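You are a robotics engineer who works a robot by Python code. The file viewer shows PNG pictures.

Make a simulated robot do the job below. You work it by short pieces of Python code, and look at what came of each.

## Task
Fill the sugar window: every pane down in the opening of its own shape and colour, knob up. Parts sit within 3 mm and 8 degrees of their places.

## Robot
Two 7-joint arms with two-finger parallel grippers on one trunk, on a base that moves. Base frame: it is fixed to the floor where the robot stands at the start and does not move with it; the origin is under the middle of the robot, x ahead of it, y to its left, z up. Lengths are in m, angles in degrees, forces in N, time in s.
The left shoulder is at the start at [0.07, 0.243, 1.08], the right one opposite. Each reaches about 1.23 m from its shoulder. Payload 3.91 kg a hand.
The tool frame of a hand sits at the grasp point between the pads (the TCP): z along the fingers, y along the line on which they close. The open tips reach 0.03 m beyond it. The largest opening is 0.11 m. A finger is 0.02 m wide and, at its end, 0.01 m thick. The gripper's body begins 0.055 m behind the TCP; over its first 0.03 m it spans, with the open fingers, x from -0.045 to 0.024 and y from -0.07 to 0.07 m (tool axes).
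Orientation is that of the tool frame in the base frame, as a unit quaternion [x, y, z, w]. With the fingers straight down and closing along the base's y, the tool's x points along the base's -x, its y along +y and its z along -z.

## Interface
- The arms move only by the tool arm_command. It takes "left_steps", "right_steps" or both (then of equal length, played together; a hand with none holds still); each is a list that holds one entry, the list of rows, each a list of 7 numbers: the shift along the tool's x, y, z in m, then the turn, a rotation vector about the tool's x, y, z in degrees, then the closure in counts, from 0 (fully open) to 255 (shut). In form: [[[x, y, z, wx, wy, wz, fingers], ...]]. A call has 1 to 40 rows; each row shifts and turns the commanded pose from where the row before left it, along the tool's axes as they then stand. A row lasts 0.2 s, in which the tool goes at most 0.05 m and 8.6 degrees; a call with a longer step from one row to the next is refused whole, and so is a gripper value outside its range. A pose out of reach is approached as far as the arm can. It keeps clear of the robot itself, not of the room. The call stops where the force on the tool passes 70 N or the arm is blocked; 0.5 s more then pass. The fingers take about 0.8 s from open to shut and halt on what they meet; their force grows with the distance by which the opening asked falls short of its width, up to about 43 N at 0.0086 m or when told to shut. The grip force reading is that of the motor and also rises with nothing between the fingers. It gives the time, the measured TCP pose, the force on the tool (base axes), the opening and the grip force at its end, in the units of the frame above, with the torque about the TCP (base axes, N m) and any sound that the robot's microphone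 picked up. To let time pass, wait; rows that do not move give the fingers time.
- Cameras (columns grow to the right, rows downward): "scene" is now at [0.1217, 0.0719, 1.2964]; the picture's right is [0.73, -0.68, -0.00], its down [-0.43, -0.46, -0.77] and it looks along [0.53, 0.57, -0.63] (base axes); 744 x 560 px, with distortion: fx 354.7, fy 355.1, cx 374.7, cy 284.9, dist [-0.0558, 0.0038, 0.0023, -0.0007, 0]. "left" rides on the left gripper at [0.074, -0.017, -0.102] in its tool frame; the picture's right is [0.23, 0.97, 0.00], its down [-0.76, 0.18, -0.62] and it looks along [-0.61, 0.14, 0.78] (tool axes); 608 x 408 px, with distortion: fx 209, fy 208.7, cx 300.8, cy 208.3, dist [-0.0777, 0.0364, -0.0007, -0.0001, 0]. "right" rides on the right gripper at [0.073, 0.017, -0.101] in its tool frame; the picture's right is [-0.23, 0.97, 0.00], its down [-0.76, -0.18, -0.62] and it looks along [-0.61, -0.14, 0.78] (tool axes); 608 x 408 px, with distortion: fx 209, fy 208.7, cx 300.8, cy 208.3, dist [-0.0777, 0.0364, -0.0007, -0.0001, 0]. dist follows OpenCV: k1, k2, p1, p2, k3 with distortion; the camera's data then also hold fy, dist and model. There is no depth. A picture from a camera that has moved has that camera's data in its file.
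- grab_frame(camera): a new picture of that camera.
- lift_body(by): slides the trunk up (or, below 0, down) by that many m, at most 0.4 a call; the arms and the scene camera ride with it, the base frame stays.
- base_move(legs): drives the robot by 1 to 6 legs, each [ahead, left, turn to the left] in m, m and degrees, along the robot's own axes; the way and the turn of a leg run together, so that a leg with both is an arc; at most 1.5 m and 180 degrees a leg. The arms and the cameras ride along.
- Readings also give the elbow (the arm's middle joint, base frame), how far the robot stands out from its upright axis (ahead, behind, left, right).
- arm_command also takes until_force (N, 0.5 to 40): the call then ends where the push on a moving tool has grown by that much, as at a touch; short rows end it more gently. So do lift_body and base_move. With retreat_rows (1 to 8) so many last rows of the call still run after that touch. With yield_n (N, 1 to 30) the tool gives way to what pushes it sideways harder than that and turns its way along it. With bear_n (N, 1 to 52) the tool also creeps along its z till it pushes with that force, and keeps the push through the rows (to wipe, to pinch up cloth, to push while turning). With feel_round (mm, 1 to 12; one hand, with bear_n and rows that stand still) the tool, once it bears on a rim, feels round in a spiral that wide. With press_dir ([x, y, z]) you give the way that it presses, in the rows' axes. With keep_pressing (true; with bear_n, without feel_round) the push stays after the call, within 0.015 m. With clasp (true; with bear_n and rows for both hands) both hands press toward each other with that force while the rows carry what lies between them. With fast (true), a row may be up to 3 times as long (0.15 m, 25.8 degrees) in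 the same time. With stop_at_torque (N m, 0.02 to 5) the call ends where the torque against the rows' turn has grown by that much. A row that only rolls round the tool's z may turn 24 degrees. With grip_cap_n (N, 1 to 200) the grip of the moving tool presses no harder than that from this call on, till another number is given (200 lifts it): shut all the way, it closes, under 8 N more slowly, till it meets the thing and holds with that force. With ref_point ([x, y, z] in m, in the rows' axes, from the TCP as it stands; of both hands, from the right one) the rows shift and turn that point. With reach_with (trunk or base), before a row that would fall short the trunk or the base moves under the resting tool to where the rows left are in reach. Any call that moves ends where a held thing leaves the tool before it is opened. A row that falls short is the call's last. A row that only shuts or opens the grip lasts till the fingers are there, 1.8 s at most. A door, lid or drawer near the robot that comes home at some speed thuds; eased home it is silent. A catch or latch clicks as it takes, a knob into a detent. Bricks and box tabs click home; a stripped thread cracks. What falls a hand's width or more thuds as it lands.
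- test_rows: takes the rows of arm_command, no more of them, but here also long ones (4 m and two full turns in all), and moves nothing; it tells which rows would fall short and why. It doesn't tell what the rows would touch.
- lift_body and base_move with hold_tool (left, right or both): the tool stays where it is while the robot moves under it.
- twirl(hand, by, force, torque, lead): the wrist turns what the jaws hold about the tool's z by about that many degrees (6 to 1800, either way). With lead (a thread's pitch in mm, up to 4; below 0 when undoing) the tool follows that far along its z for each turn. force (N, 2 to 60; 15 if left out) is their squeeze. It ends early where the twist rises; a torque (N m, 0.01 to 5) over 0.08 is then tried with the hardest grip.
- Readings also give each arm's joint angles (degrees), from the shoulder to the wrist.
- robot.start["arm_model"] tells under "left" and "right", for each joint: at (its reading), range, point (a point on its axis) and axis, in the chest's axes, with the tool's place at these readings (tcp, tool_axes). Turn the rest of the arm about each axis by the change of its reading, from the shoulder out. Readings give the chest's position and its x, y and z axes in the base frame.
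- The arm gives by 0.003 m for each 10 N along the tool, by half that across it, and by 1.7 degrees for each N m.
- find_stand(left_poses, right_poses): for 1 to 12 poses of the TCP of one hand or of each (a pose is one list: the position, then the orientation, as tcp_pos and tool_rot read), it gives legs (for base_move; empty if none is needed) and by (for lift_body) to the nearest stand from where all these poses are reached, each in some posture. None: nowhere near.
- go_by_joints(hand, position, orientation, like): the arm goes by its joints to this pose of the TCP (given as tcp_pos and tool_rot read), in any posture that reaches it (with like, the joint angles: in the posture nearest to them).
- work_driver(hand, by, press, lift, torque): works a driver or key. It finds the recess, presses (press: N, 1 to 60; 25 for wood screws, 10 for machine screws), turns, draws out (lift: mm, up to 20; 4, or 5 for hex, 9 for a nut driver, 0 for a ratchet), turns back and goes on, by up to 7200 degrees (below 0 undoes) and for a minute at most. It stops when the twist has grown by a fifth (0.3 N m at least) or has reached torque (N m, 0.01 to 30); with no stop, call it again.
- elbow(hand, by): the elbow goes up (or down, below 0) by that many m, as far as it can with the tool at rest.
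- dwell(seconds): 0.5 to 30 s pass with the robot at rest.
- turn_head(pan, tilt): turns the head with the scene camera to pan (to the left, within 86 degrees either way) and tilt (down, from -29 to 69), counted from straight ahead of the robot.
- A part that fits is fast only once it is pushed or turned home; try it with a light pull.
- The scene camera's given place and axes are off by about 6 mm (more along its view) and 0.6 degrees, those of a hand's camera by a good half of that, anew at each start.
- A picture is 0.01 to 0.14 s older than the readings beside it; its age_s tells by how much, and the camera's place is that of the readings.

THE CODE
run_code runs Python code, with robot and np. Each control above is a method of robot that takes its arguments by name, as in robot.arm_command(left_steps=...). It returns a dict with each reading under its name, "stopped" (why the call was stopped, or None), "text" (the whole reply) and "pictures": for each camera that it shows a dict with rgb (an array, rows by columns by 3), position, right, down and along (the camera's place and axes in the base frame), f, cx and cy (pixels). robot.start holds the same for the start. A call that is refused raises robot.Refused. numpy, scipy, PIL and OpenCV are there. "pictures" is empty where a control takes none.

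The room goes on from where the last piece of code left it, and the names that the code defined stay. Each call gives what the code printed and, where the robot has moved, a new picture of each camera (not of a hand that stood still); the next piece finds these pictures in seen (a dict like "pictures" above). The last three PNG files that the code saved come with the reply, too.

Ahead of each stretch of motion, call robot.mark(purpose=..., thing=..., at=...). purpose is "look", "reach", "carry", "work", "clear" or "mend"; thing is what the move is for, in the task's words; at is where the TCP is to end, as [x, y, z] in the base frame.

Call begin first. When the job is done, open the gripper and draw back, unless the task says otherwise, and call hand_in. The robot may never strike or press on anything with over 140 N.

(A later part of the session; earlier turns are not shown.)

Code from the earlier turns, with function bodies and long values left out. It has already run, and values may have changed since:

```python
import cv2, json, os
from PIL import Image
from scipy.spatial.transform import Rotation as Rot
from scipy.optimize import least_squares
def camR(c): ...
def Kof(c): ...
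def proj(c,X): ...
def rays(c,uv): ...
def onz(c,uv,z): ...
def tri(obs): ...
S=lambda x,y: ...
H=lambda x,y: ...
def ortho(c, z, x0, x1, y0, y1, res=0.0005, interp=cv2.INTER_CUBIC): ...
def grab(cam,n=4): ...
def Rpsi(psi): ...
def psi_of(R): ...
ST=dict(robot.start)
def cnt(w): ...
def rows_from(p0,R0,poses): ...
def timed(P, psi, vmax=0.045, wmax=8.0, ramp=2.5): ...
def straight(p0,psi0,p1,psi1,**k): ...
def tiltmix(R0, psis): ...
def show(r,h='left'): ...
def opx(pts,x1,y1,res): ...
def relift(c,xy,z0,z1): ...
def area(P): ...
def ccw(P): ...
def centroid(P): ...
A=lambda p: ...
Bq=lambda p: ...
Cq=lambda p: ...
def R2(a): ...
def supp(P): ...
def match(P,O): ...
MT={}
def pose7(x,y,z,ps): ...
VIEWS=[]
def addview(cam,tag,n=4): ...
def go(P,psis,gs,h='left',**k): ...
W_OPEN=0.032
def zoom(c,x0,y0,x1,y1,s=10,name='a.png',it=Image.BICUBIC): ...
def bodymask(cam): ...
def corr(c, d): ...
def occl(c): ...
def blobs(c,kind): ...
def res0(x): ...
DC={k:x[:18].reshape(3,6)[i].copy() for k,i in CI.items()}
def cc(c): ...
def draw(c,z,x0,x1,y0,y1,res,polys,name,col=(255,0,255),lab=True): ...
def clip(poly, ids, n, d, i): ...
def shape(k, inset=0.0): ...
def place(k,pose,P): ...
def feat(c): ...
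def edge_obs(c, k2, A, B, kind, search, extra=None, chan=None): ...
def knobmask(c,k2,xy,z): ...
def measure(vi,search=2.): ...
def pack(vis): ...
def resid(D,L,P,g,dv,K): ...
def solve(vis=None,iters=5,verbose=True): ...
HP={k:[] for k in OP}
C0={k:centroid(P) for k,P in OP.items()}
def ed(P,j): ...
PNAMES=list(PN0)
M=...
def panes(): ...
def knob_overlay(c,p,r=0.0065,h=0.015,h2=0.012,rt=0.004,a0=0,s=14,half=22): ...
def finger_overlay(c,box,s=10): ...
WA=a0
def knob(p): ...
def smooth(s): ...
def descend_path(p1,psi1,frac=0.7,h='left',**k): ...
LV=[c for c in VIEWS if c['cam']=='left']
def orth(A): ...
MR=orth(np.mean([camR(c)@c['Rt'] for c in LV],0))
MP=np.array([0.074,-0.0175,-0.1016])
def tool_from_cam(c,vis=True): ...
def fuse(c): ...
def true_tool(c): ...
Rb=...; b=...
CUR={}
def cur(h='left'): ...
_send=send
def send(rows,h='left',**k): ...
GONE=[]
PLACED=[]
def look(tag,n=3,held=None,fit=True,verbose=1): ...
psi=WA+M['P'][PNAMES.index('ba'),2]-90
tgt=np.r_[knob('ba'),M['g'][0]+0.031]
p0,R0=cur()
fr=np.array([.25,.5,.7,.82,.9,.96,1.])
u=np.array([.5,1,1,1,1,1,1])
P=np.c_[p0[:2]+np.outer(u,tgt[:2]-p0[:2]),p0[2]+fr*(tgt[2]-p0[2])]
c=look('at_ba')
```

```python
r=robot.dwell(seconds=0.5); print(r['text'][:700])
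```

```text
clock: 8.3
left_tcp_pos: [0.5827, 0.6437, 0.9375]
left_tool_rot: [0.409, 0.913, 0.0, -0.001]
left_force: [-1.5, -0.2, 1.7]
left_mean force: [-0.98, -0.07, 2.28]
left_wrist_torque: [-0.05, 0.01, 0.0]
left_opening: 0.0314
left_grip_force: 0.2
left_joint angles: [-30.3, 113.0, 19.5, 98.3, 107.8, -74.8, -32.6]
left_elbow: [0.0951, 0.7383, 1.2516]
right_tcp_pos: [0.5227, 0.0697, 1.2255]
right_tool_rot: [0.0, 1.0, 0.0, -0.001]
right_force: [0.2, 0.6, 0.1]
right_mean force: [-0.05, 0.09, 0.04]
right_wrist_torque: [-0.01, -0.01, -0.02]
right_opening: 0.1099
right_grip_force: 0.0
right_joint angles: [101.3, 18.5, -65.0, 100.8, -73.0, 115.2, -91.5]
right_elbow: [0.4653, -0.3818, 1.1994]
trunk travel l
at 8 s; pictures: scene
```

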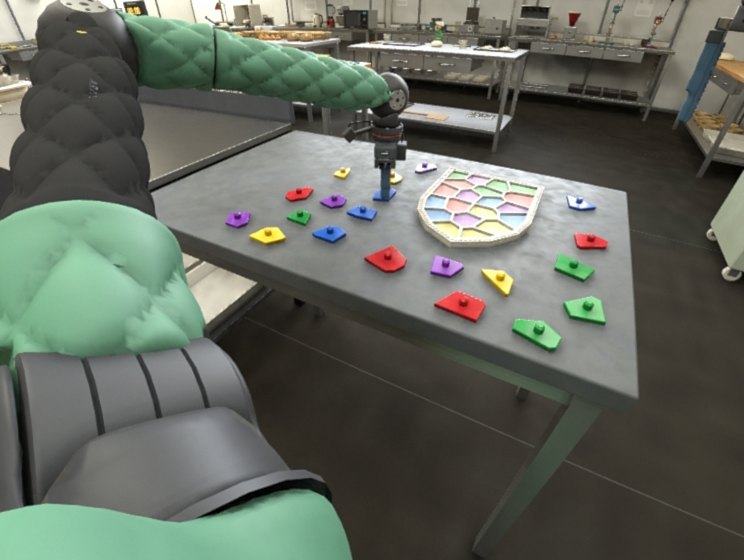

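```python
lib2=r'''
def heldpts(p,Hd):
    # top outline of the held pane in the tool frame; Hd: rotation (window axes -> tool) and place of the point C0
    k=MT[p][0]; P,ids=shape(k,M['g'][3]); return np.c_[P-C0[k],np.zeros(len(P))]@Hd[0].T+Hd[1],ids
def heldmask(p,Hd):
    def f(c):
        Q,_=heldpts(p,Hd); Q=np.r_[Q,Q+[0,0,.007]]; return proj(corr(c,DC['left']),c['tcp']+Q@c['Rt'].T)
    return f
def held_from_table(c,p,pose):
    t,R=true_tool(c); return (R.T@Rot.from_euler('z',pose[2],degrees=True).as_matrix(),R.T@(np.r_[pose[:2],M['g'][0]]-t))
def fit_held(c,p,Hd,mode='V',free=(0,1,5),search=(4,2,1.5)):
    feat(c); k2=cc(c); t,R=true_tool(c); k=MT[p][0]; x=np.zeros(6); free=list(free)
    def mv(x): return (Rot.from_rotvec(x[3:]).as_matrix()@Hd[0],Hd[1]+x[:3])
    chan=None if mode=='V' else -(c['V']-c['mn'])
    for sr in search:
        Q,ids=heldpts(p,mv(x)); Wd=t+Q@R.T; O=[]
        km=knobmask(c,k2,centroid(Wd[:,:2]),Wd[:,2].mean())
        for j in range(len(Q)):
            for o in edge_obs(c,k2,Wd[j],Wd[(j+1)%len(Q)],'held',sr,km,chan): O.append((j,)+o)
        if len(O)<3: print('few held edges',len(O)); return Hd,None
        d=rays(k2,np.array([o[1] for o in O]))@R; o0=R.T@(k2['position']-t); jj=np.array([o[0] for o in O]); sc=np.array([o[2] for o in O]); w=np.array([o[4] for o in O])
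        def f(y):
            z=np.zeros(6); z[free]=y*1e-3; Hh=mv(z); Q,_=heldpts(p,Hh); n=Hh[0][:,2]
            X=o0+d*(((Hh[1]-o0)@n)/(d@n))[:,None]; e=np.roll(Q,-1,0)-Q; no=np.cross(e,n); no/=np.linalg.norm(no,axis=1,keepdims=True)
            return np.r_[(((X-Q[jj])*no[jj]).sum(1)*sc-M['g'][7])*w/.22,y/np.array([4,4,1,30,30,100])[free]]
        s=least_squares(f,x[free]*1e3,loss='soft_l1'); x[free]=s.x*1e-3
    sd=np.sqrt(np.diag(np.linalg.inv(s.jac.T@s.jac)))
    Hh=mv(x); kn=Hh[0]@np.r_[centroid(shape(k,M['g'][3])[0])-C0[k],0]+Hh[1]
    print(' held',p,'shift mm',(x[:3]*1e3).round(2),'turn',np.degrees(x[3:]).round(2),'sd',sd.round(2),'edges',jj.tolist(),'res',(s.fun[:len(O)]*.22/w).round(1).tolist(),'knob',(kn*1e3).round(1))
    return Hh,O
def overlay(c,p=None,Hd=None,box=(215,100,395,240),s=8,name='a.png',allk=True):
    k2=cc(c); x0,y0,x1,y1=box; im=cv2.resize(c['rgb'][y0:y1,x0:x1],None,fx=s,fy=s,interpolation=cv2.INTER_CUBIC)
    def pl(P3,col):
        Q=np.concatenate([np.linspace(P3[j],P3[(j+1)%len(P3)],6) for j in range(len(P3))]); q=proj(k2,Q)
        if np.abs(q-300).max()<900: cv2.polylines(im,[((q-[x0,y0]+.5)*s-.5).round().astype(np.int32)],True,col,1,cv2.LINE_AA)
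    for k in HP:
        P=shape(k)[0]; pl(np.c_[P,np.full(len(P),M['g'][1])],(255,0,255) if p and k==MT[p][0] else (0,0,0))
    if Hd is not None:
        t,R=true_tool(c); pl(t+heldpts(p,Hd)[0]@R.T,(0,255,255))
    if name: Image.fromarray(im).save(name)
    return im
def place_pose(p,Hd):
    # TCP pose that lays the held pane level and square in its opening, its top at the frame's top
    k=MT[p][0]; R=Hd[0].T; return np.r_[C0[k],M['g'][1]]-R@Hd[1],R
'''
open('lib2.py','w').write(lib2); exec(lib2)
r=send([[0,0,-0.0026,0,0,0,cnt(W_OPEN)],[0,0,0,0,0,0,255],[0,0,0,0,0,0,255],[0,0,0,0,0,0,255]],grip_cap_n=20)
print([l for l in r['text'].split('\n') if 'mean' in l])
c=look('grip_ba'); p='ba'
H0=held_from_table(c,p,M['P'][PNAMES.index(p)]); HD,O=fit_held(c,p,H0); fit_held(c,p,HD,'C')
overlay(c,p,HD); print(place_pose(p,HD)[0],psi_of(place_pose(p,HD)[1]))
```

```text
t 10.4 stop None p [0.5823 0.6444 0.9408] psi -48.41 zax [-0.001   0.0026] F [-0.2, -0.9, 1.4] open 0.013 grip 19.2 q [-30.1, 112.9, 19.5, 98.3, 107.8, -74.9, -32.6]
['left_mean force: [0.38, -0.02, 0.12]', 'right_mean force: [0.34, 0.56, 0.05]']
 view 9 grip_ba n 42 mad 0.16 dv [ 0.  -0.3  0.2 -0.3  0.1 -0.6]
 true [0.5822 0.6441 0.9397] psi -48.38 zax [-0.0012  0.0013]
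 held ba shift mm [-0.66  0.43  0.  ] turn [0. 0. 0.] sd [0.11 0.21 8.89] edges [1, 1, 2, 2, 2, 3, 3, 3] res [-0.6, -0.2, -0.1, 0.1, 0.0, 0.3, -0.8, -0.8] knob [ 0.7 -0.  34.5]
 held ba shift mm [ 1.23 -0.71  0.  ] turn [0.   0.   0.92] sd [0.1  0.15 8.84] edges [1, 1, 2, 2, 2, 3, 3, 3] res [0.3, 0.0, -0.0, 0.1, -0.1, -0.1, 0.1, 0.5] knob [ 1.9 -0.7 34.5]
[0.7273 0.4386 0.9475] -72.13090360910225
at 10 s; pictures: scene, left, a.png
```

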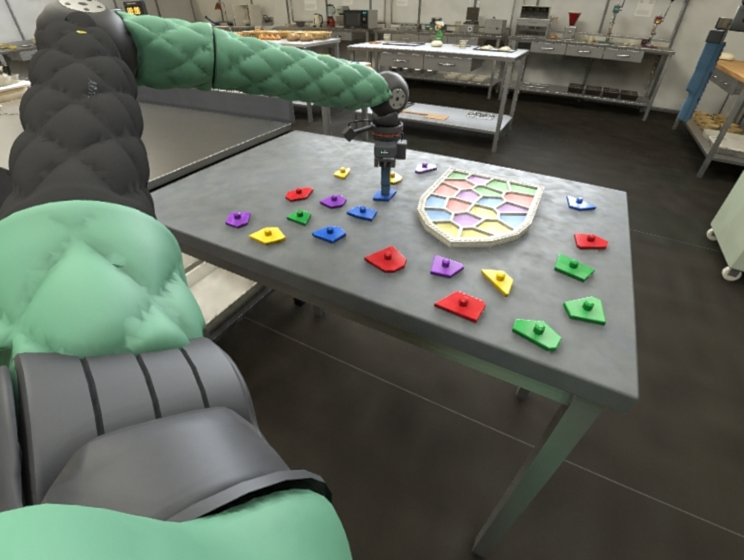

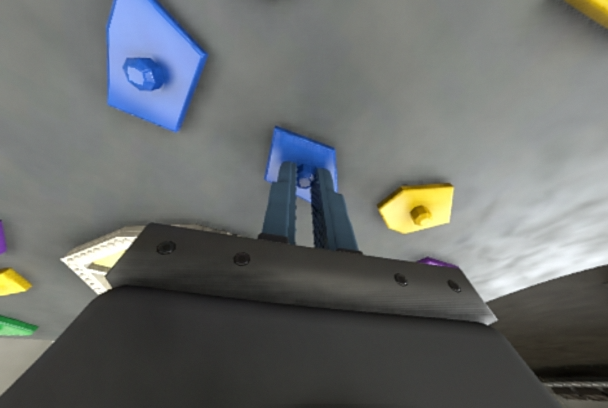

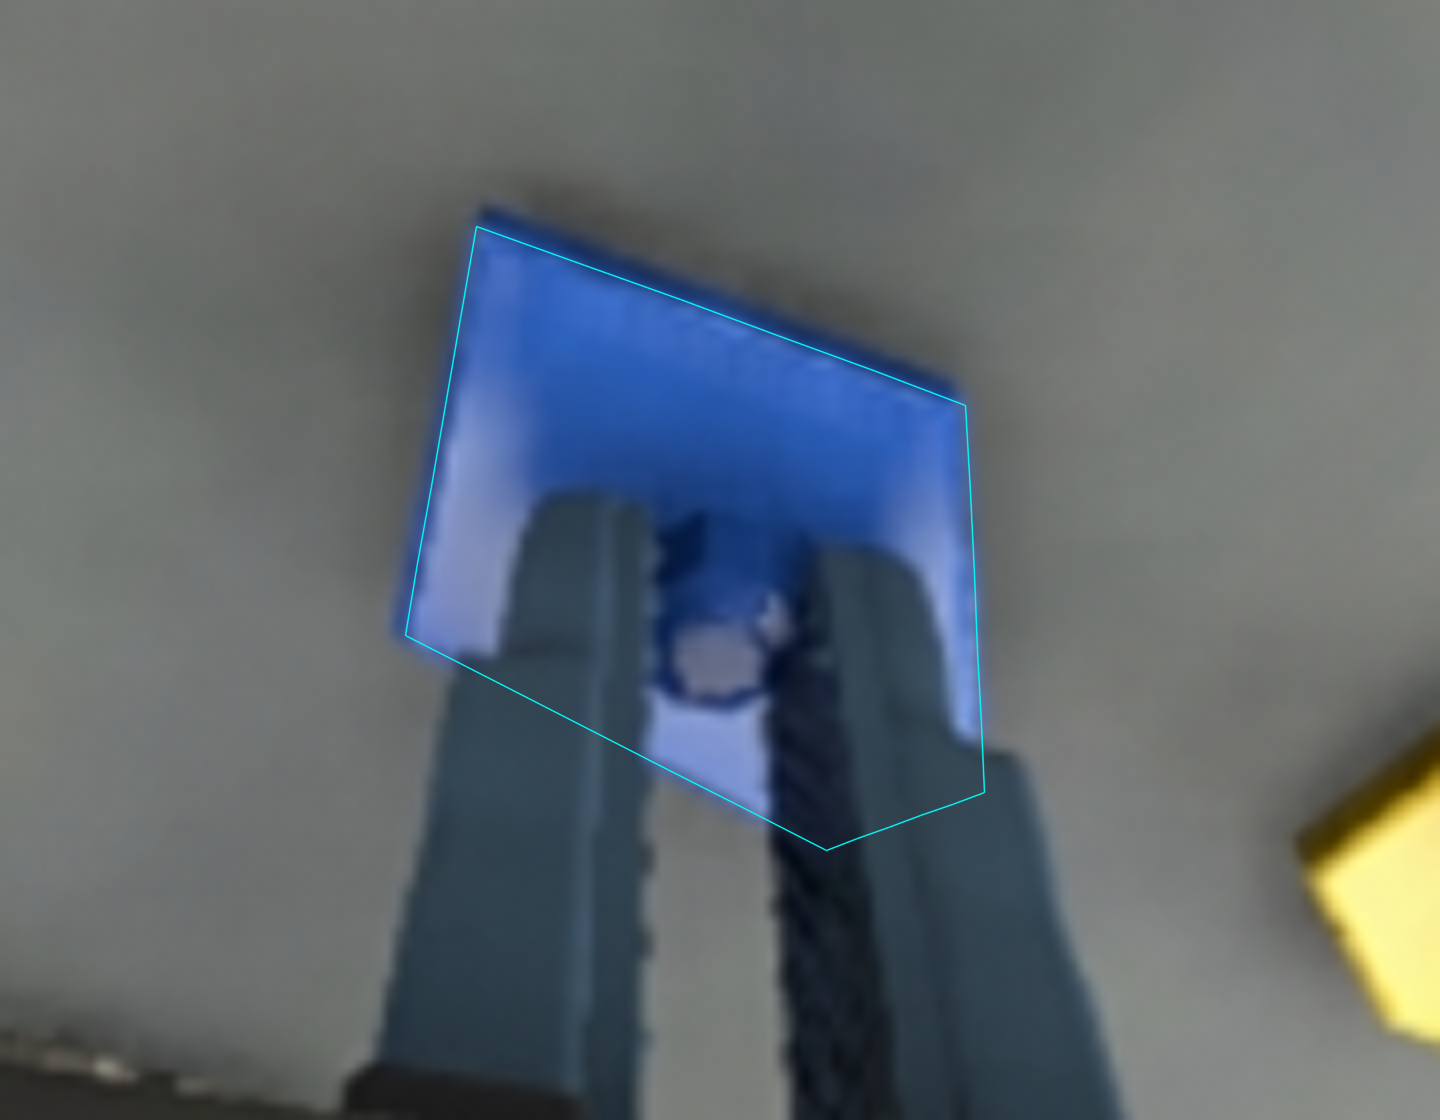

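```python
def arc(p0,a0,p1,a1,h=0.06,up=0.012,dn=0.010,**k):
    s=np.linspace(0,1,300)[:,None]; A=p0+[0,0,up]; B=p1+[0,0,dn]; e=np.array([0,0,h])
    C=(1-s)**3*A+3*s*(1-s)**2*(A+e)+3*s*s*(1-s)*(B+e)+s**3*B
    P=np.r_[np.linspace(p0,A,20)[:-1],C,np.linspace(B,p1,20)[1:]]
    u=np.r_[np.zeros(19),smooth(s[:,0]),np.ones(19)]
    return timed(P,a0+u*(a1-a0),**k)
CMD=[]
def tilt_to(R1,Rs):
    E=Rot.from_matrix(Rs[-1].T@R1).as_rotvec(); n=len(Rs)
    return [R@Rot.from_rotvec(E*(i+1)/n).as_matrix() for i,R in enumerate(Rs)]
def go(P,psis,gs,h='left',Rend=None,**k):
    p0,R0=cur(h); Rs=tiltmix(R0,psis)
    if Rend is not None: Rs=tilt_to(Rend,Rs)
    if np.isscalar(gs): gs=[gs]*len(P)
    CMD.append((p0.copy(),R0.copy(),np.array(P[-1]),Rs[-1],len(VIEWS)))
    return send(rows_from(p0,R0,list(zip(P,Rs,gs))),h,**k)
HOVER=0.011
def carry(p,Hd,psi_nom):
    t,R=place_pose(p,Hd); a1=psi_nom+(psi_of(R)-psi_nom+180)%360-180; p0,R0=cur(); a0=psi_of(R0)
    robot.mark(purpose='carry',thing=COL[p[0]]+' pane',at=t.round(4).tolist())
    P,ps=arc(p0,a0,t+[0,0,HOVER],a1); print('carry',p,len(P),'rows to',P[-1],'psi %.1f -> %.1f'%(a0,a1))
    return go(P,ps,255,Rend=R)
def offset(p,Hd):
    t,R=place_pose(p,Hd); p0,R0=cur(); d=(t-p0)*1e3; da=(psi_of(R)-psi_of(R0)+180)%360-180
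    print(' to go mm',d.round(2),'deg %.2f'%da); return d,da
COL=dict(r='red',y='yellow',g='green',b='blue',p='purple')
r=carry('ba',HD,-72)
c=look('over_ba',held=heldmask('ba',HD)); offset('ba',HD)
fit_held(c,'ba',HD,'C'); overlay(c,'ba',HD); overlay(c,'ba',HD,(0,0,608,300),3,'b.png');
```

```text
carry ba 10 rows to [0.7273 0.4386 0.9585] psi -48.4 -> -72.1
t 12.9 stop None p [0.7257 0.4383 0.9569] psi -72.18 zax [-0.0016  0.0012] F [-0.1, 0.1, -0.2] open 0.013 grip 18.6 q [-49.3, 134.8, 35.4, 90.0, 118.9, -69.1, -46.2]
 view 10 over_ba n 214 mad 0.08 dv [ 0.5 -0.2 -0.3 -1.   0.7  0.9]
 true [0.726  0.4383 0.957 ] psi -72.16 zax [-0.0006  0.0005]
 to go mm [ 1.27  0.27 -9.28] deg 0.03
 held ba shift mm [ 0.75 -0.06  0.  ] turn [0.   0.   1.07] sd [0.12 0.15 8.55] edges [1, 1, 2, 2, 2, 3, 3, 3] res [0.4, 0.2, -0.1, 0.1, -0.1, -0.1, 0.3, 0.2] knob [ 1.7 -0.7 34.5]
at 13 s; pictures: scene, left, a.png, b.png
```

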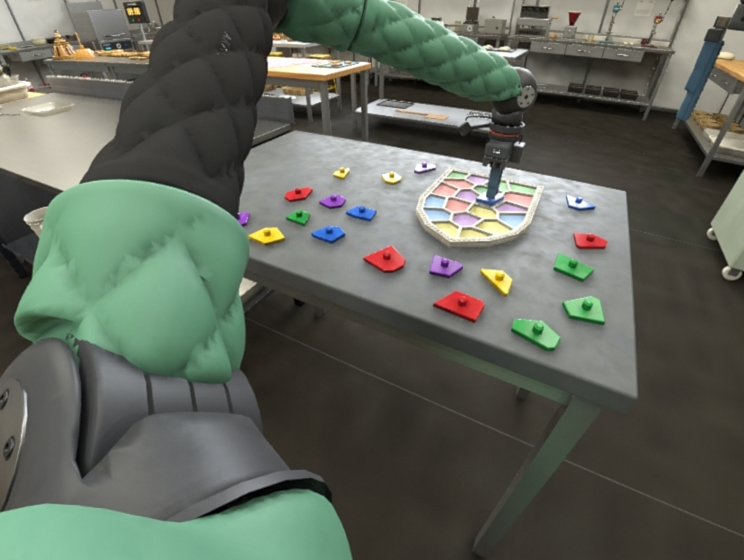

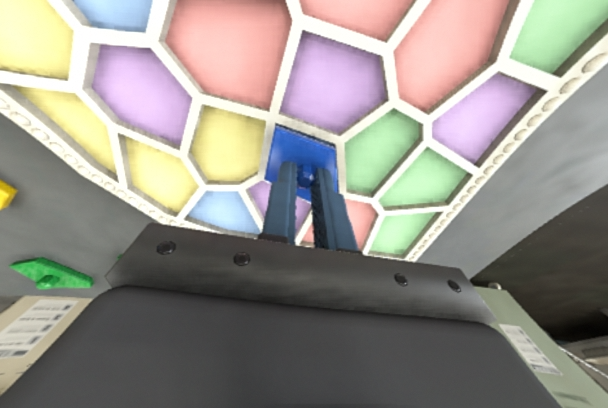

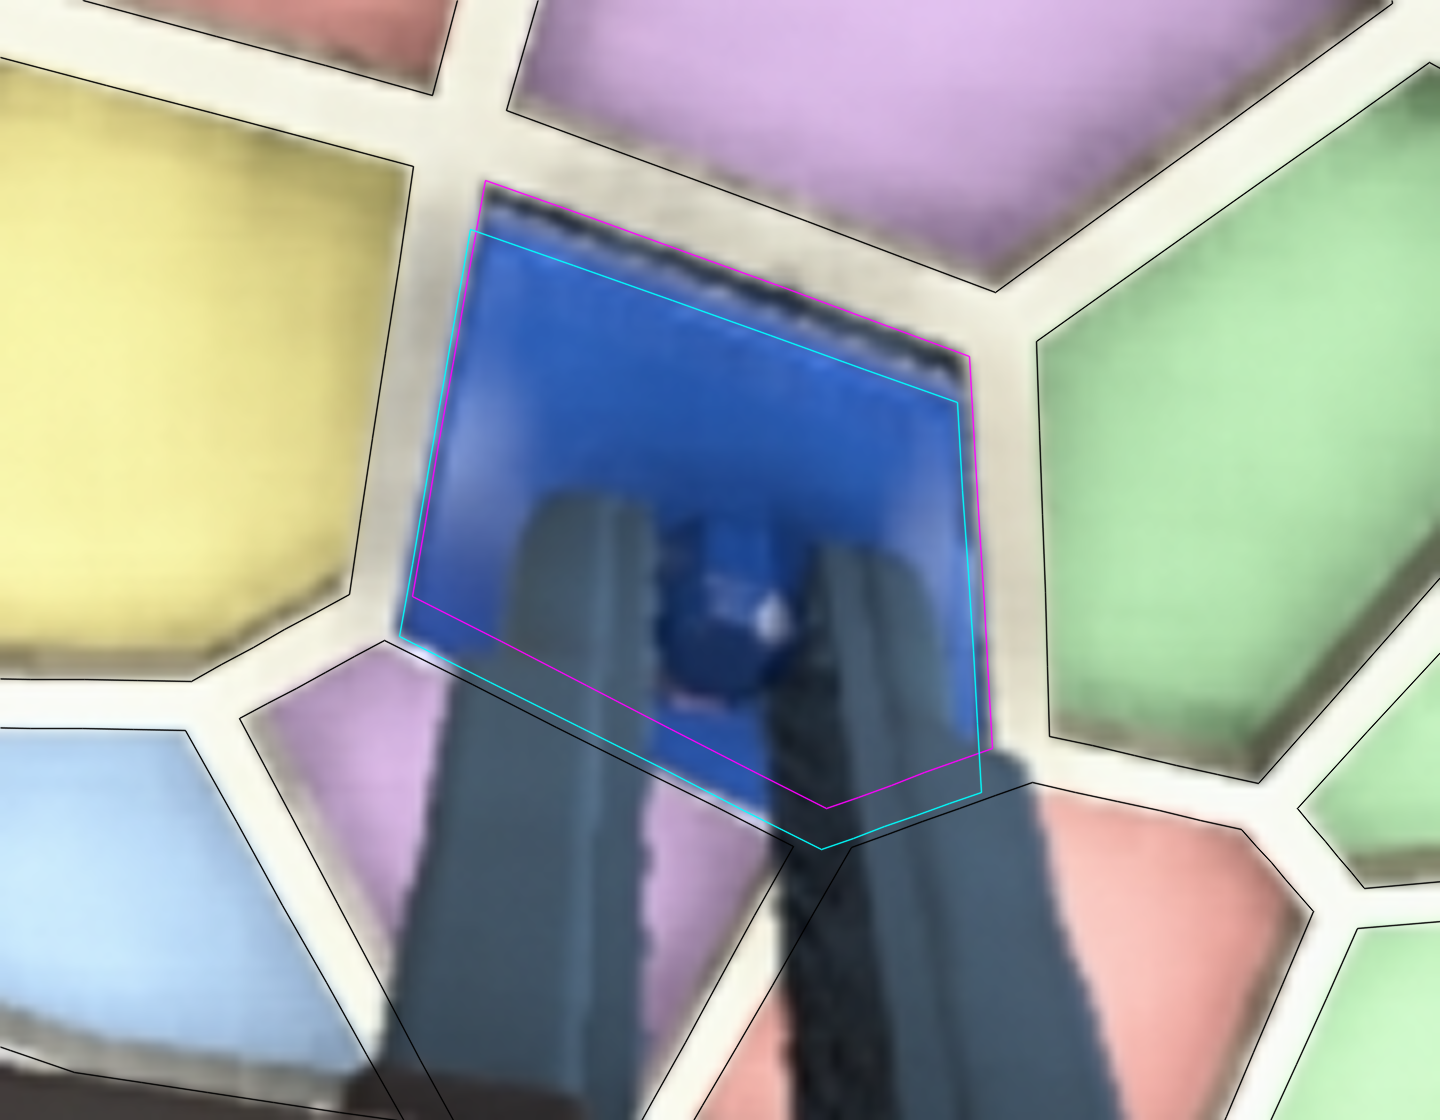

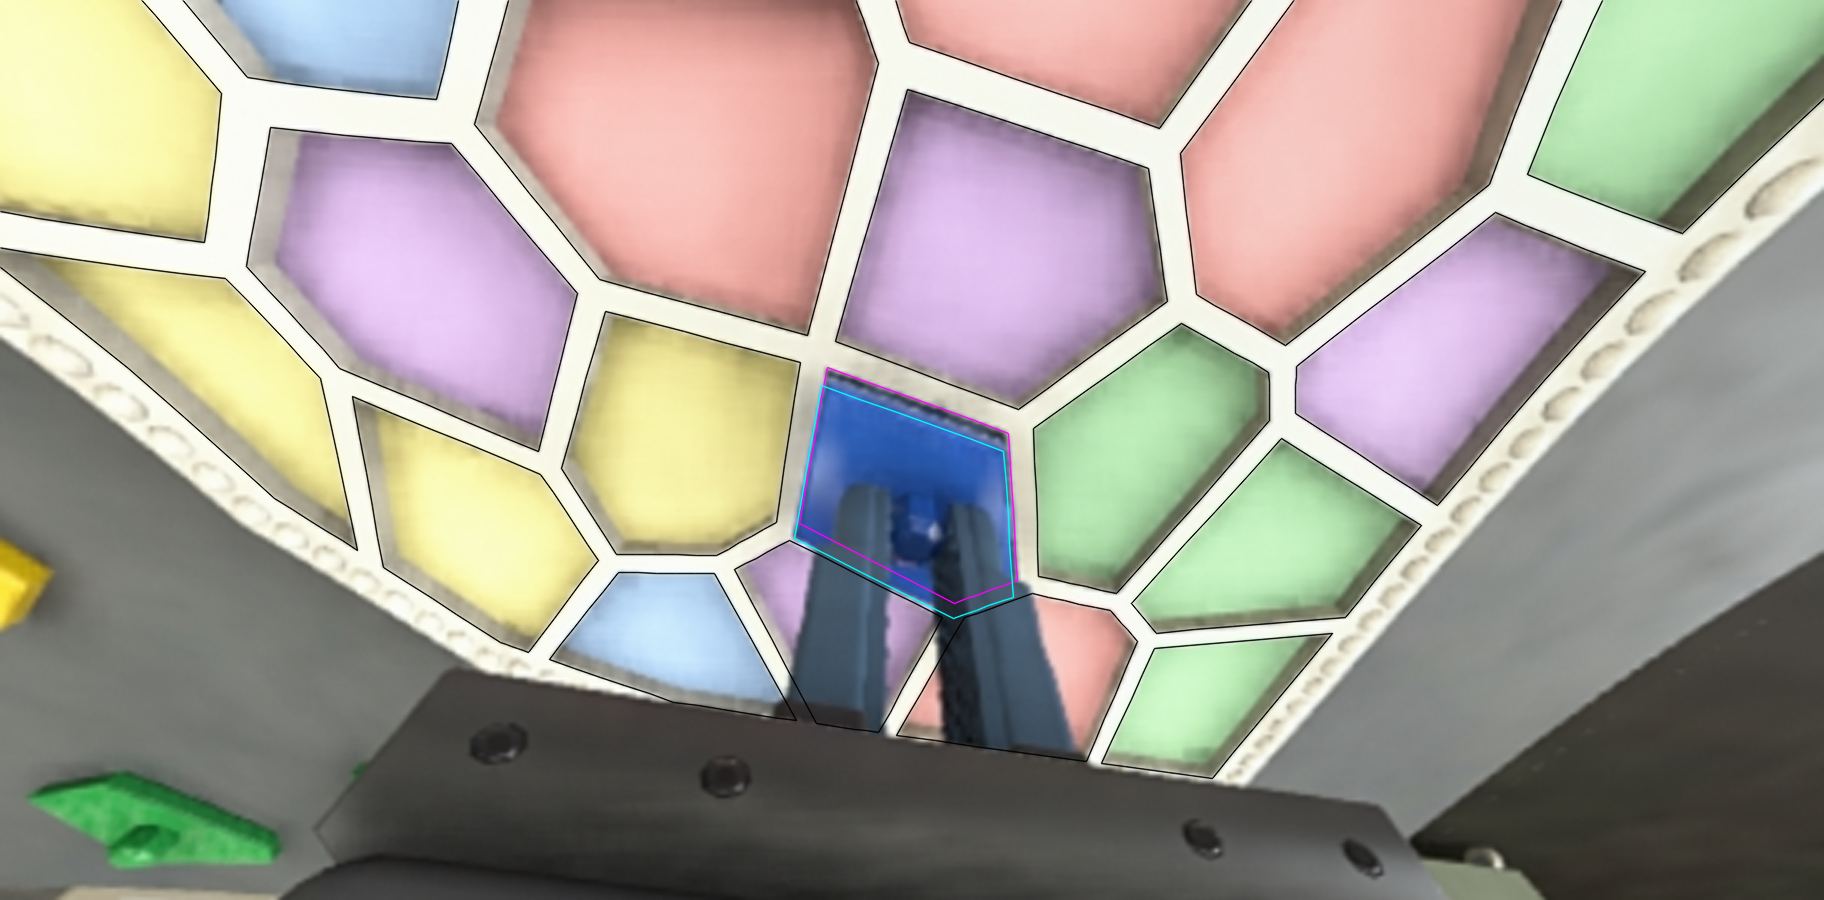

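```python
[measure(i,1.5) for i in range(len(VIEWS))]; solve()
def held_now(p,cg):
    H0=held_from_table(cg,p,M['P'][PNAMES.index(p)]); return fit_held(cg,p,H0)[0]
CG=VIEWS[9]; HD=held_now('ba',CG); CUR['left']=true_tool(VIEWS[-1]); offset('ba',HD)
a=overlay(CG,'ba',HD,(255,115,355,215),9,None); b=overlay(VIEWS[-1],'ba',HD,(255,115,355,215),9,None)
Image.fromarray(np.hstack([a,b])).save('a.png')
```

```text
zp,zw,lead,clear [905.5417 913.3322   6.0069   1.2004] +- [1.7493 1.7441 0.0406 0.0569] bias [ 0.14 -0.3  -0.4  -0.06 -0.17 -0.1  -0.16 -0.14 -0.22]
left mount [-2.9   0.25  1.91 -0.21  1.82  4.42] +- [0.62 1.16 1.38 0.79 1.2  1.41] K [-0. -0.]
  0 scene start 257 mad 0.22 dv [-0.1   0.18  0.3  -0.26  0.22 -0.04]
  1 left start 231 mad 0.16 dv [-0.1   0.33  0.62  0.54 -0.35  1.02]
  2 right start 221 mad 0.16 dv [ 0.39  0.19 -1.15  0.74  0.81  0.25]
  3 scene back 221 mad 0.21 dv [ 0.15  0.03  0.14 -0.03  0.    0.1 ]
  4 left back 183 mad 0.17 dv [ 0.08 -0.26  0.1  -0.13  0.76  0.56]
  5 right back 231 mad 0.17 dv [-0.65 -0.07  0.38 -1.23 -0.33 -0.26]
  6 left hover_ba 102 mad 0.15 dv [ 0.22 -0.06 -0.89  0.35  0.6  -0.33]
  7 left low_ba 66 mad 0.17 dv [-0.49  0.58  0.73  0.32 -1.78 -1.11]
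  8 left at_ba 42 mad 0.16 dv [-0.26 -0.06 -0.41  0.18  0.36  0.37]
  9 left grip_ba 41 mad 0.16 dv [-0.14 -0.28  0.32 -0.29 -0.09 -1.03]
  10 left over_ba 214 mad 0.07 dv [ 0.49 -0.22 -0.34 -0.98  0.66  0.92]
 held ba shift mm [-0.68  0.45  0.  ] turn [0.   0.   0.14] sd [0.12 0.21 9.41] edges [1, 1, 2, 2, 2, 3, 3, 3] res [-0.6, -0.1, -0.1, 0.1, 0.1, 0.5, -0.6, -0.7] knob [ 1.3 -0.2 34.1]
 to go mm [ 0.88 -0.12 -9.61] deg 0.36
at 13 s; pictures: a.png
```

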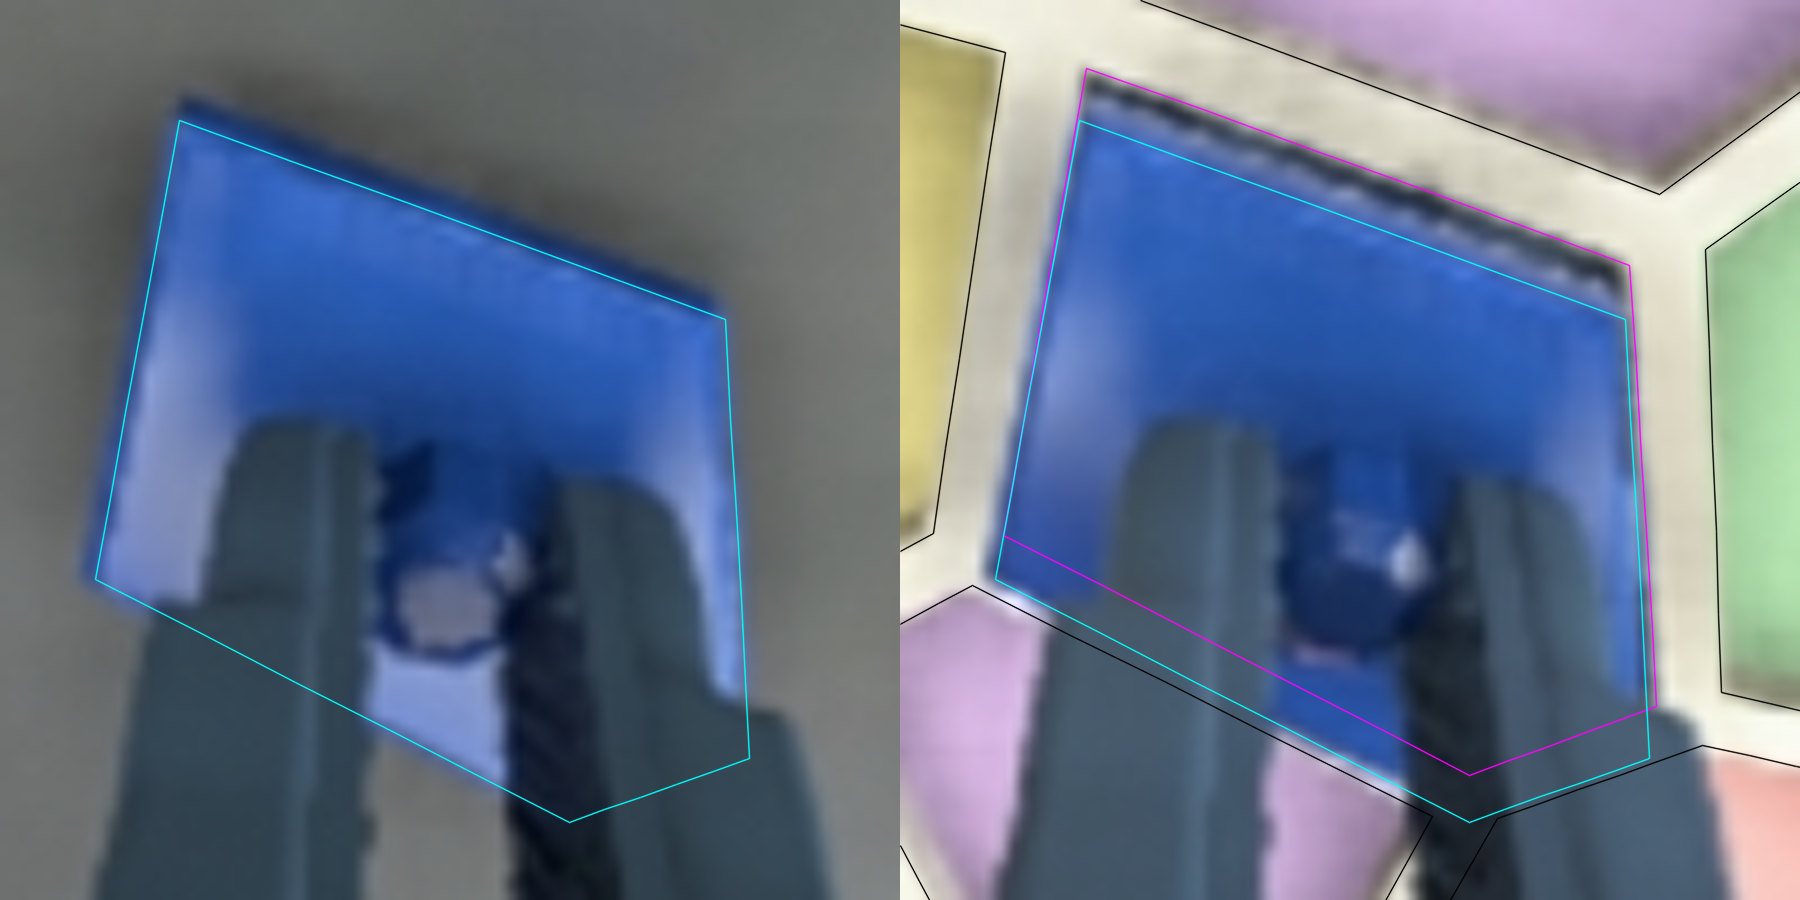

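```python
def insert(p,Hd,below=0.0015):
    t,R=place_pose(p,Hd); p0,R0=cur(); a0=psi_of(R0); a1=a0+(psi_of(R)-a0+180)%360-180
    dz=p0[2]-t[2]; n=int(np.ceil((dz-0.001)/0.0022))
    zs=list(p0[2]-np.linspace(0,dz-0.001,n+1)[1:])+[t[2]+0.001-(0.001+below)*f for f in(.55,1)]
    u=np.clip((np.arange(len(zs))+1)/1.3,0,1)
    P=np.c_[p0[:2]+np.outer(u,t[:2]-p0[:2]),zs]
    E=Rot.from_matrix(R0.T@R).as_rotvec(); Rs=[R0@Rot.from_rotvec(E*f).as_matrix() for f in u]
    CMD.append((p0.copy(),R0.copy(),P[-1],R,len(VIEWS)))
    return send(rows_from(p0,R0,[(a,b,255) for a,b in zip(P,Rs)]),until_force=3)
r=insert('ba',HD)
c=look('in_ba',held=heldmask('ba',HD)); HD=held_now('ba',CG); offset('ba',HD)
overlay(c,'ba',HD);
```

```text
t 14.6 stop None p [0.7265 0.4382 0.947 ] psi -72.18 zax [-0.0016  0.0012] F [-0.6, -0.3, 1.2] open 0.013 grip 18.7 q [-50.0, 134.8, 35.3, 90.0, 118.6, -68.4, -46.1]
 view 11 in_ba n 208 mad 0.08 dv [ 0.3 -0.5 -0.6  0.1  0.1 -0.9]
 true [0.727  0.4384 0.9474] psi -72.07 zax [-0.0006  0.0004]
 held ba shift mm [-0.69  0.46  0.  ] turn [0.   0.   0.15] sd [0.13 0.21 9.4 ] edges [1, 1, 2, 2, 2, 3, 3, 3] res [-0.6, -0.1, -0.1, 0.1, 0.1, 0.5, -0.6, -0.7] knob [ 1.5 -0.4 34. ]
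 to go mm [-0.07 -0.61 -0.11] deg 0.40
at 15 s; pictures: scene, left, a.png
```

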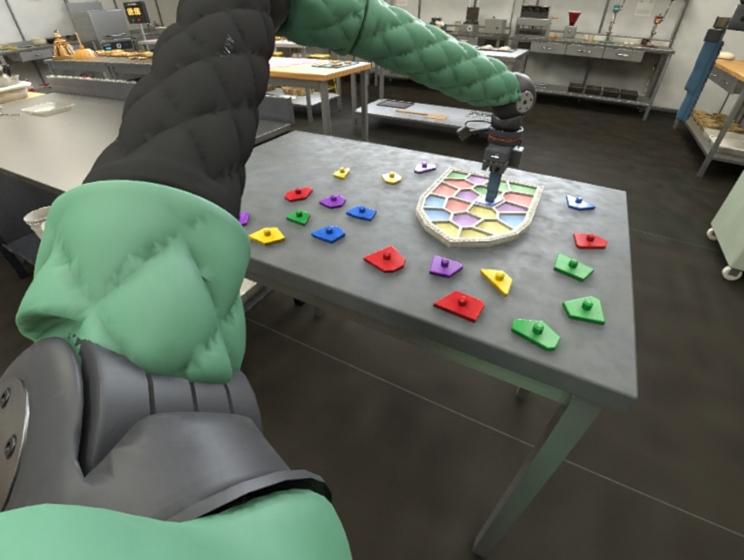

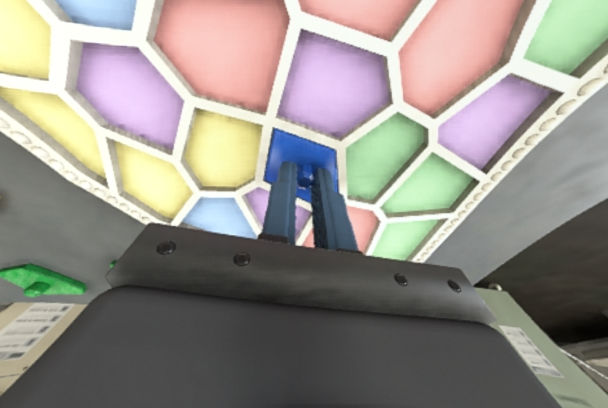

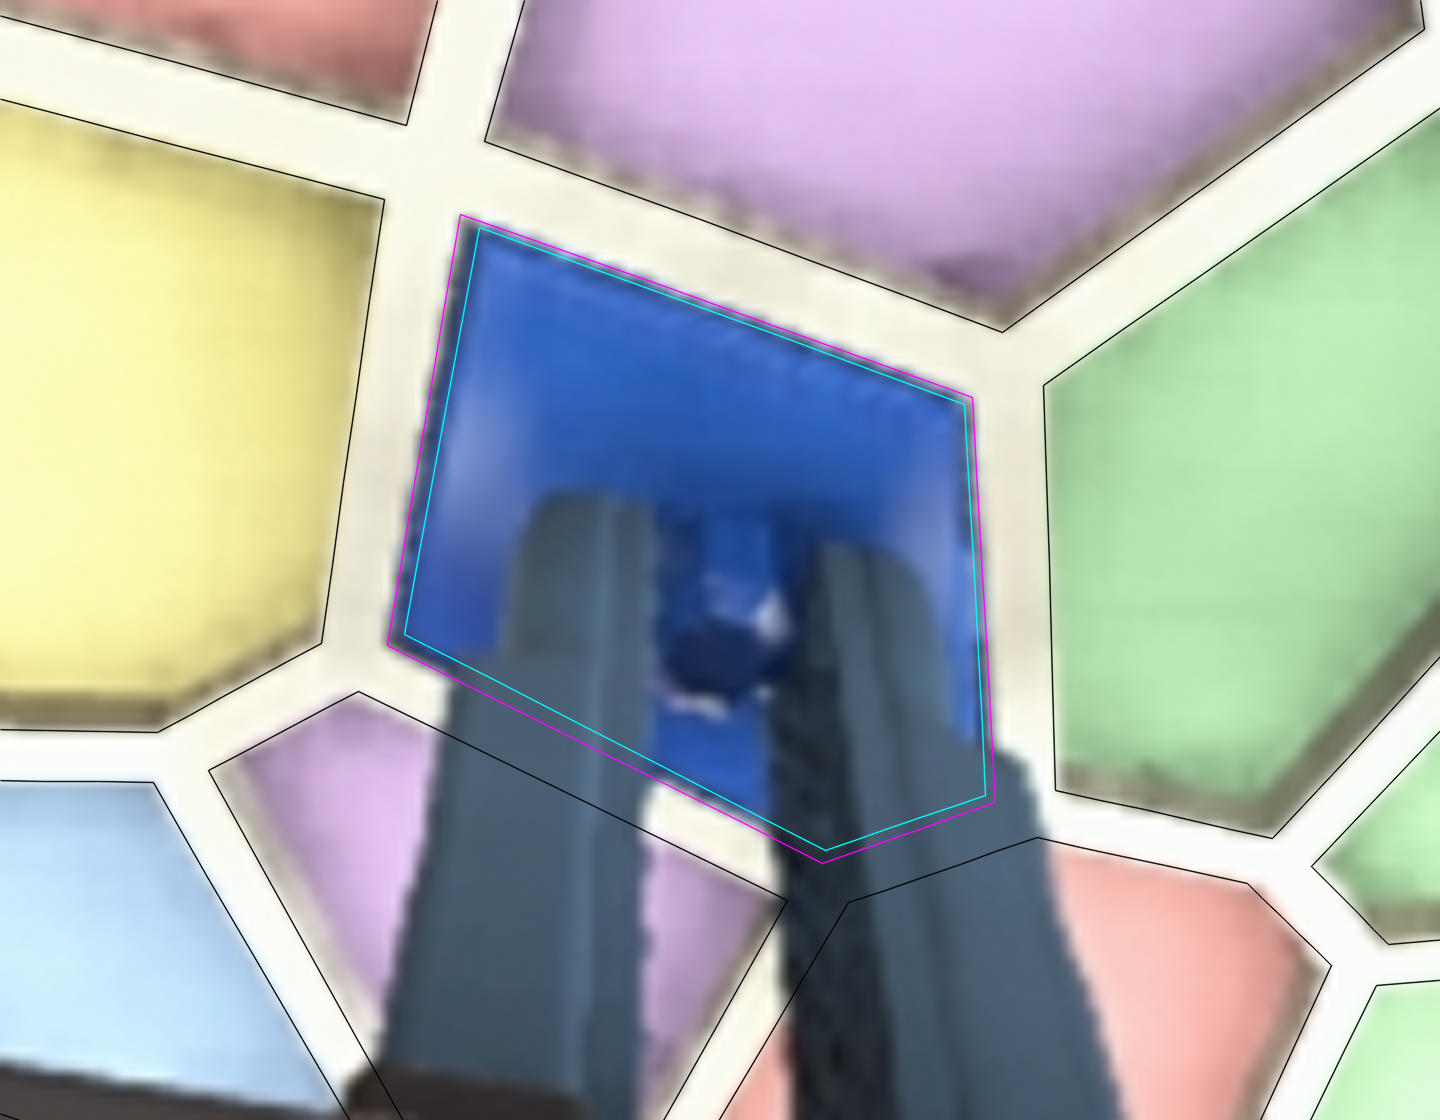

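```python
s=open('lib.py').read()
s=s.replace("D['ci']*3+D['ty']","D['ci']*5+D['ty']").replace("oc=og+13","oc=og+19").replace("[.3]*9","[.3]*15").replace("range(13)","range(19)")
s=s.replace("        if k in filled: continue\n","").replace("O.append((k,-1,ids[j],*o))","O.append((k,-1,ids[j],o[0],o[1],o[2]+(2 if k in filled else 0),o[3]*(.7 if k in filled else 1),o[4]))")
s=s.replace("if np.interp(s+1.6,SS,pr(c['Y']))<205: continue","if np.interp(s+1.6,SS,pr(c['Y']))<185 or np.interp(s+2.2,SS,pr(c['mn']))<150: continue")
s=s.replace("oc=c['oc'] if kind=='held' else c['oc2']","oc=FING if kind=='held' and c['opening']<.015 else c['oc2']")
open('lib.py','w').write(s); exec(s)
g=M['g']; M['g']=np.r_[g[:4],np.concatenate([np.r_[g[4+3*i:7+3*i],g[5+3*i:7+3*i]] for i in range(3)])]
m=bodymask('left')
for poly in ([(525,505),(560,490),(650,500),(655,760),(640,1120),(375,1120),(455,655),(500,650)],[(815,540),(900,548),(925,575),(955,740),(1020,757),(1125,1120),(785,1120),(765,700),(790,600)]):
    cv2.fillPoly(m,[((np.array(poly)+.5)/8-.5+[215,100]).round().astype(np.int32)],1)
FING=cv2.dilate(m,np.ones((5,5),np.uint8))>0
s=open('lib2.py').read().replace("M['g'][7]","M['g'][9]").replace("np.array([4,4,1,30,30,100])[free]","np.array(pri)[free]").replace("search=(4,2,1.5))","search=(4,2,1.5),pri=(4,4,1,30,30,100))")
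open('lib2.py','w').write(s); exec(s)
HD=held_now('ba',CG)
# order and turns
import random
TH={p:M['P'][i,2] for i,p in enumerate(PNAMES)}
def opts(p):
    lo,hi=(-140,75) if knob(p)[1]>0.5 else (-160,45); o=[]
    for k in range(-4,3):
        pl=WA+45*k
        for w in(-360,0,360):
            pk=pl+TH[p]+w
            if -140<=pl<=65 and lo<=pk<=hi and abs(pk-pl)<200: o.append((pk,pl))
    return o
OPT={p:opts(p) for p in PNAMES}; KN={p:knob(p) for p in PNAMES}
def cost(order):
    st=[(0,-72,[])]; pos=C0['B1']
    for p in order:
        d=(np.linalg.norm(KN[p]-pos)+.1)/.045; pos=C0[MT[p][0]]
        st=[min((c+np.hypot(d,abs(pk-a)/6.5)+abs(pk-pl)/30+((pl+30)/90)**2,pl,h+[(p,pk,pl)]) for c,a,h in st) for pk,pl in OPT[p]]
    return min(st)
Lg=['ya','pa','yb','bb','pb','ra','ga','bc','pc','yc','rb','pd']; Rg=['yd','rc','gb','gc','gd','rd','bd']
random.seed(0); best=cost(Lg+Rg)
for it in range(2500):
    G=random.choice([Lg,Rg]); i,j=random.sample(range(1 if G is Lg else 0,len(G)),2); old=G[:]; G.insert(j,G.pop(i)); cN=cost(Lg+Rg)
    if cN[0]<best[0]: best=cN
    else: G[:]=old
PLAN=best[2]
for p,a,b in PLAN: print(p,MT[p][0],round(a),round(b))
```

```text
held ba shift mm [-0.65  0.53  0.  ] turn [ 0.    0.   -0.07] sd [0.11 0.15 6.53] edges [1, 1, 1, 2, 2, 2, 3, 3, 3, 4, 4] res [-0.3, 0.1, -0.4, -0.2, 0.1, 0.1, 0.3, -0.7, -0.5, -0.1, -0.0] knob [ 1.6 -0.4 34. ]
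ya Y1 -58 -27
bb B3 -38 -117
ra R1 -126 -27
pa P3 -38 -72
bc B4 -69 -117
pb P4 -114 63
ga G1 58 -27
yb Y3 1 -72
yc Y2 -26 -27
pd P1 -14 -117
pc P2 -121 18
rb R2 39 -117
yd Y4 -80 -72
rc R3 -30 -117
gb G4 -117 63
gc G2 44 -72
gd G3 -3 18
bd B2 43 -27
rd R4 -7 -117
at 15 s; pictures: none, as the robot has not moved
```

```python
def timed2(P,psi,vmax=0.046,wmax=8.1,v0=0.013,v1=0.008):
    # rows along a dense path: slow near both ends, full pace between
    dl=np.linalg.norm(np.diff(P,axis=0),axis=1); l=np.r_[0,np.cumsum(dl)]; lm=(l[1:]+l[:-1])/2
    v=np.minimum(vmax,np.minimum(v0+.9*lm,v1+.6*(l[-1]-lm)))
    ds=((dl/v)**6+(np.abs(np.diff(psi))/wmax)**6)**(1/6)+1e-9; s=np.r_[0,np.cumsum(ds)]; n=int(np.ceil(s[-1])); sk=np.linspace(0,s[-1],n+1)[1:]
    return np.stack([np.interp(sk,s,P[:,i]) for i in range(3)],1),np.interp(sk,s,psi)
def arc(p0,a0,p1,a1,h=0.06,up=0.012,dn=0.012):
    s=np.linspace(0,1,400)[:,None]; A=p0+[0,0,up]; B=p1+[0,0,dn]; e=np.array([0,0,h])
    C=(1-s)**3*A+3*s*(1-s)**2*(A+e)+3*s*s*(1-s)*(B+e)+s**3*B
    P=np.r_[np.linspace(p0,A,20)[:-1],C,np.linspace(B,p1,20)[1:]]
    u=np.r_[np.zeros(19),smooth(s[:,0]),np.ones(19)]
    return timed2(P,a0+u*(a1-a0))
def checked(P,ps,g,Rend=None):
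    p0,R0=cur(); rows=rows_from(p0,R0,list(zip(P,tiltmix(R0,ps),[g]*len(P))))
    assert len(rows)<=40,len(rows)
    t=robot.test_rows(left_steps=[rows])['text']; assert t.startswith('every row'),t
def release(p):
    keep=cur(); robot.mark(purpose='clear',thing=COL[p[0]]+' pane',at=keep[0].round(4).tolist())
    r=send([[0,0,0,0,0,0,cnt(W_OPEN)]]); CUR['left']=keep; PLACED.append(p)
    assert r['left_opening']>0.027
ZG=0.034
def reach(p,psi_nom):
    i=PNAMES.index(p); a1=WA+M['P'][i,2]; a1+=45*round((psi_nom-a1)/45)
    t=np.r_[knob(p),M['g'][0]+ZG]; p0,R0=cur(); P,ps=arc(p0,psi_of(R0),t,a1,dn=0.016); checked(P,ps,cnt(W_OPEN))
    robot.mark(purpose='reach',thing=COL[p[0]]+' pane',at=t.round(4).tolist()); print('reach',p,len(P),'rows to',t,'psi %.1f'%a1)
    r=go(P,ps,cnt(W_OPEN)); assert r['stopped'] is None
    c=look('at_'+p); t,R=cur(); kn=R.T@(np.r_[knob(p),M['g'][0]]-t)*1e3; da=(WA+M['P'][i,2]-psi_of(R)+22.5)%45-22.5
    print(' knob in tool',kn.round(1),'flats off %.1f'%da); return kn,da
PL={p:(a,b) for p,a,b in PLAN}; ORDER=[p for p,a,b in PLAN]
release('ba')
reach('ya',PL['ya'][0])
overlay(VIEWS[-1],'ya',held_from_table(VIEWS[-1],'ya',M['P'][PNAMES.index('ya')]));
```

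```text
t 15.1 stop None p [0.7269 0.4398 0.9471] psi -71.61 zax [-0.0032  0.0023] F [-0.9, 0.0, 0.3] open 0.0321 grip 0.1 q [-50.1, 134.9, 35.3, 89.8, 118.7, -68.4, -45.7]
reach ya 10 rows to [0.667  0.7022 0.9396] psi -57.6
t 17.6 stop None p [0.6658 0.7026 0.9401] psi -57.64 zax [-0.0053  0.0029] F [0.3, 0.5, 0.0] open 0.0321 grip 0.1 q [-43.1, 119.5, 26.5, 81.3, 114.5, -74.2, -52.4]
 view 12 at_ya n 46 mad 0.19 dv [-1.1  0.5  0.3 -0.1  0.2 -2.6]
 true [0.6648 0.7014 0.9397] psi -57.45 zax [-0.0067  0.0007]
 knob in tool [-0.8  3.2 34.4] flats off -0.2
at 18 s; pictures: scene, left, a.png
```

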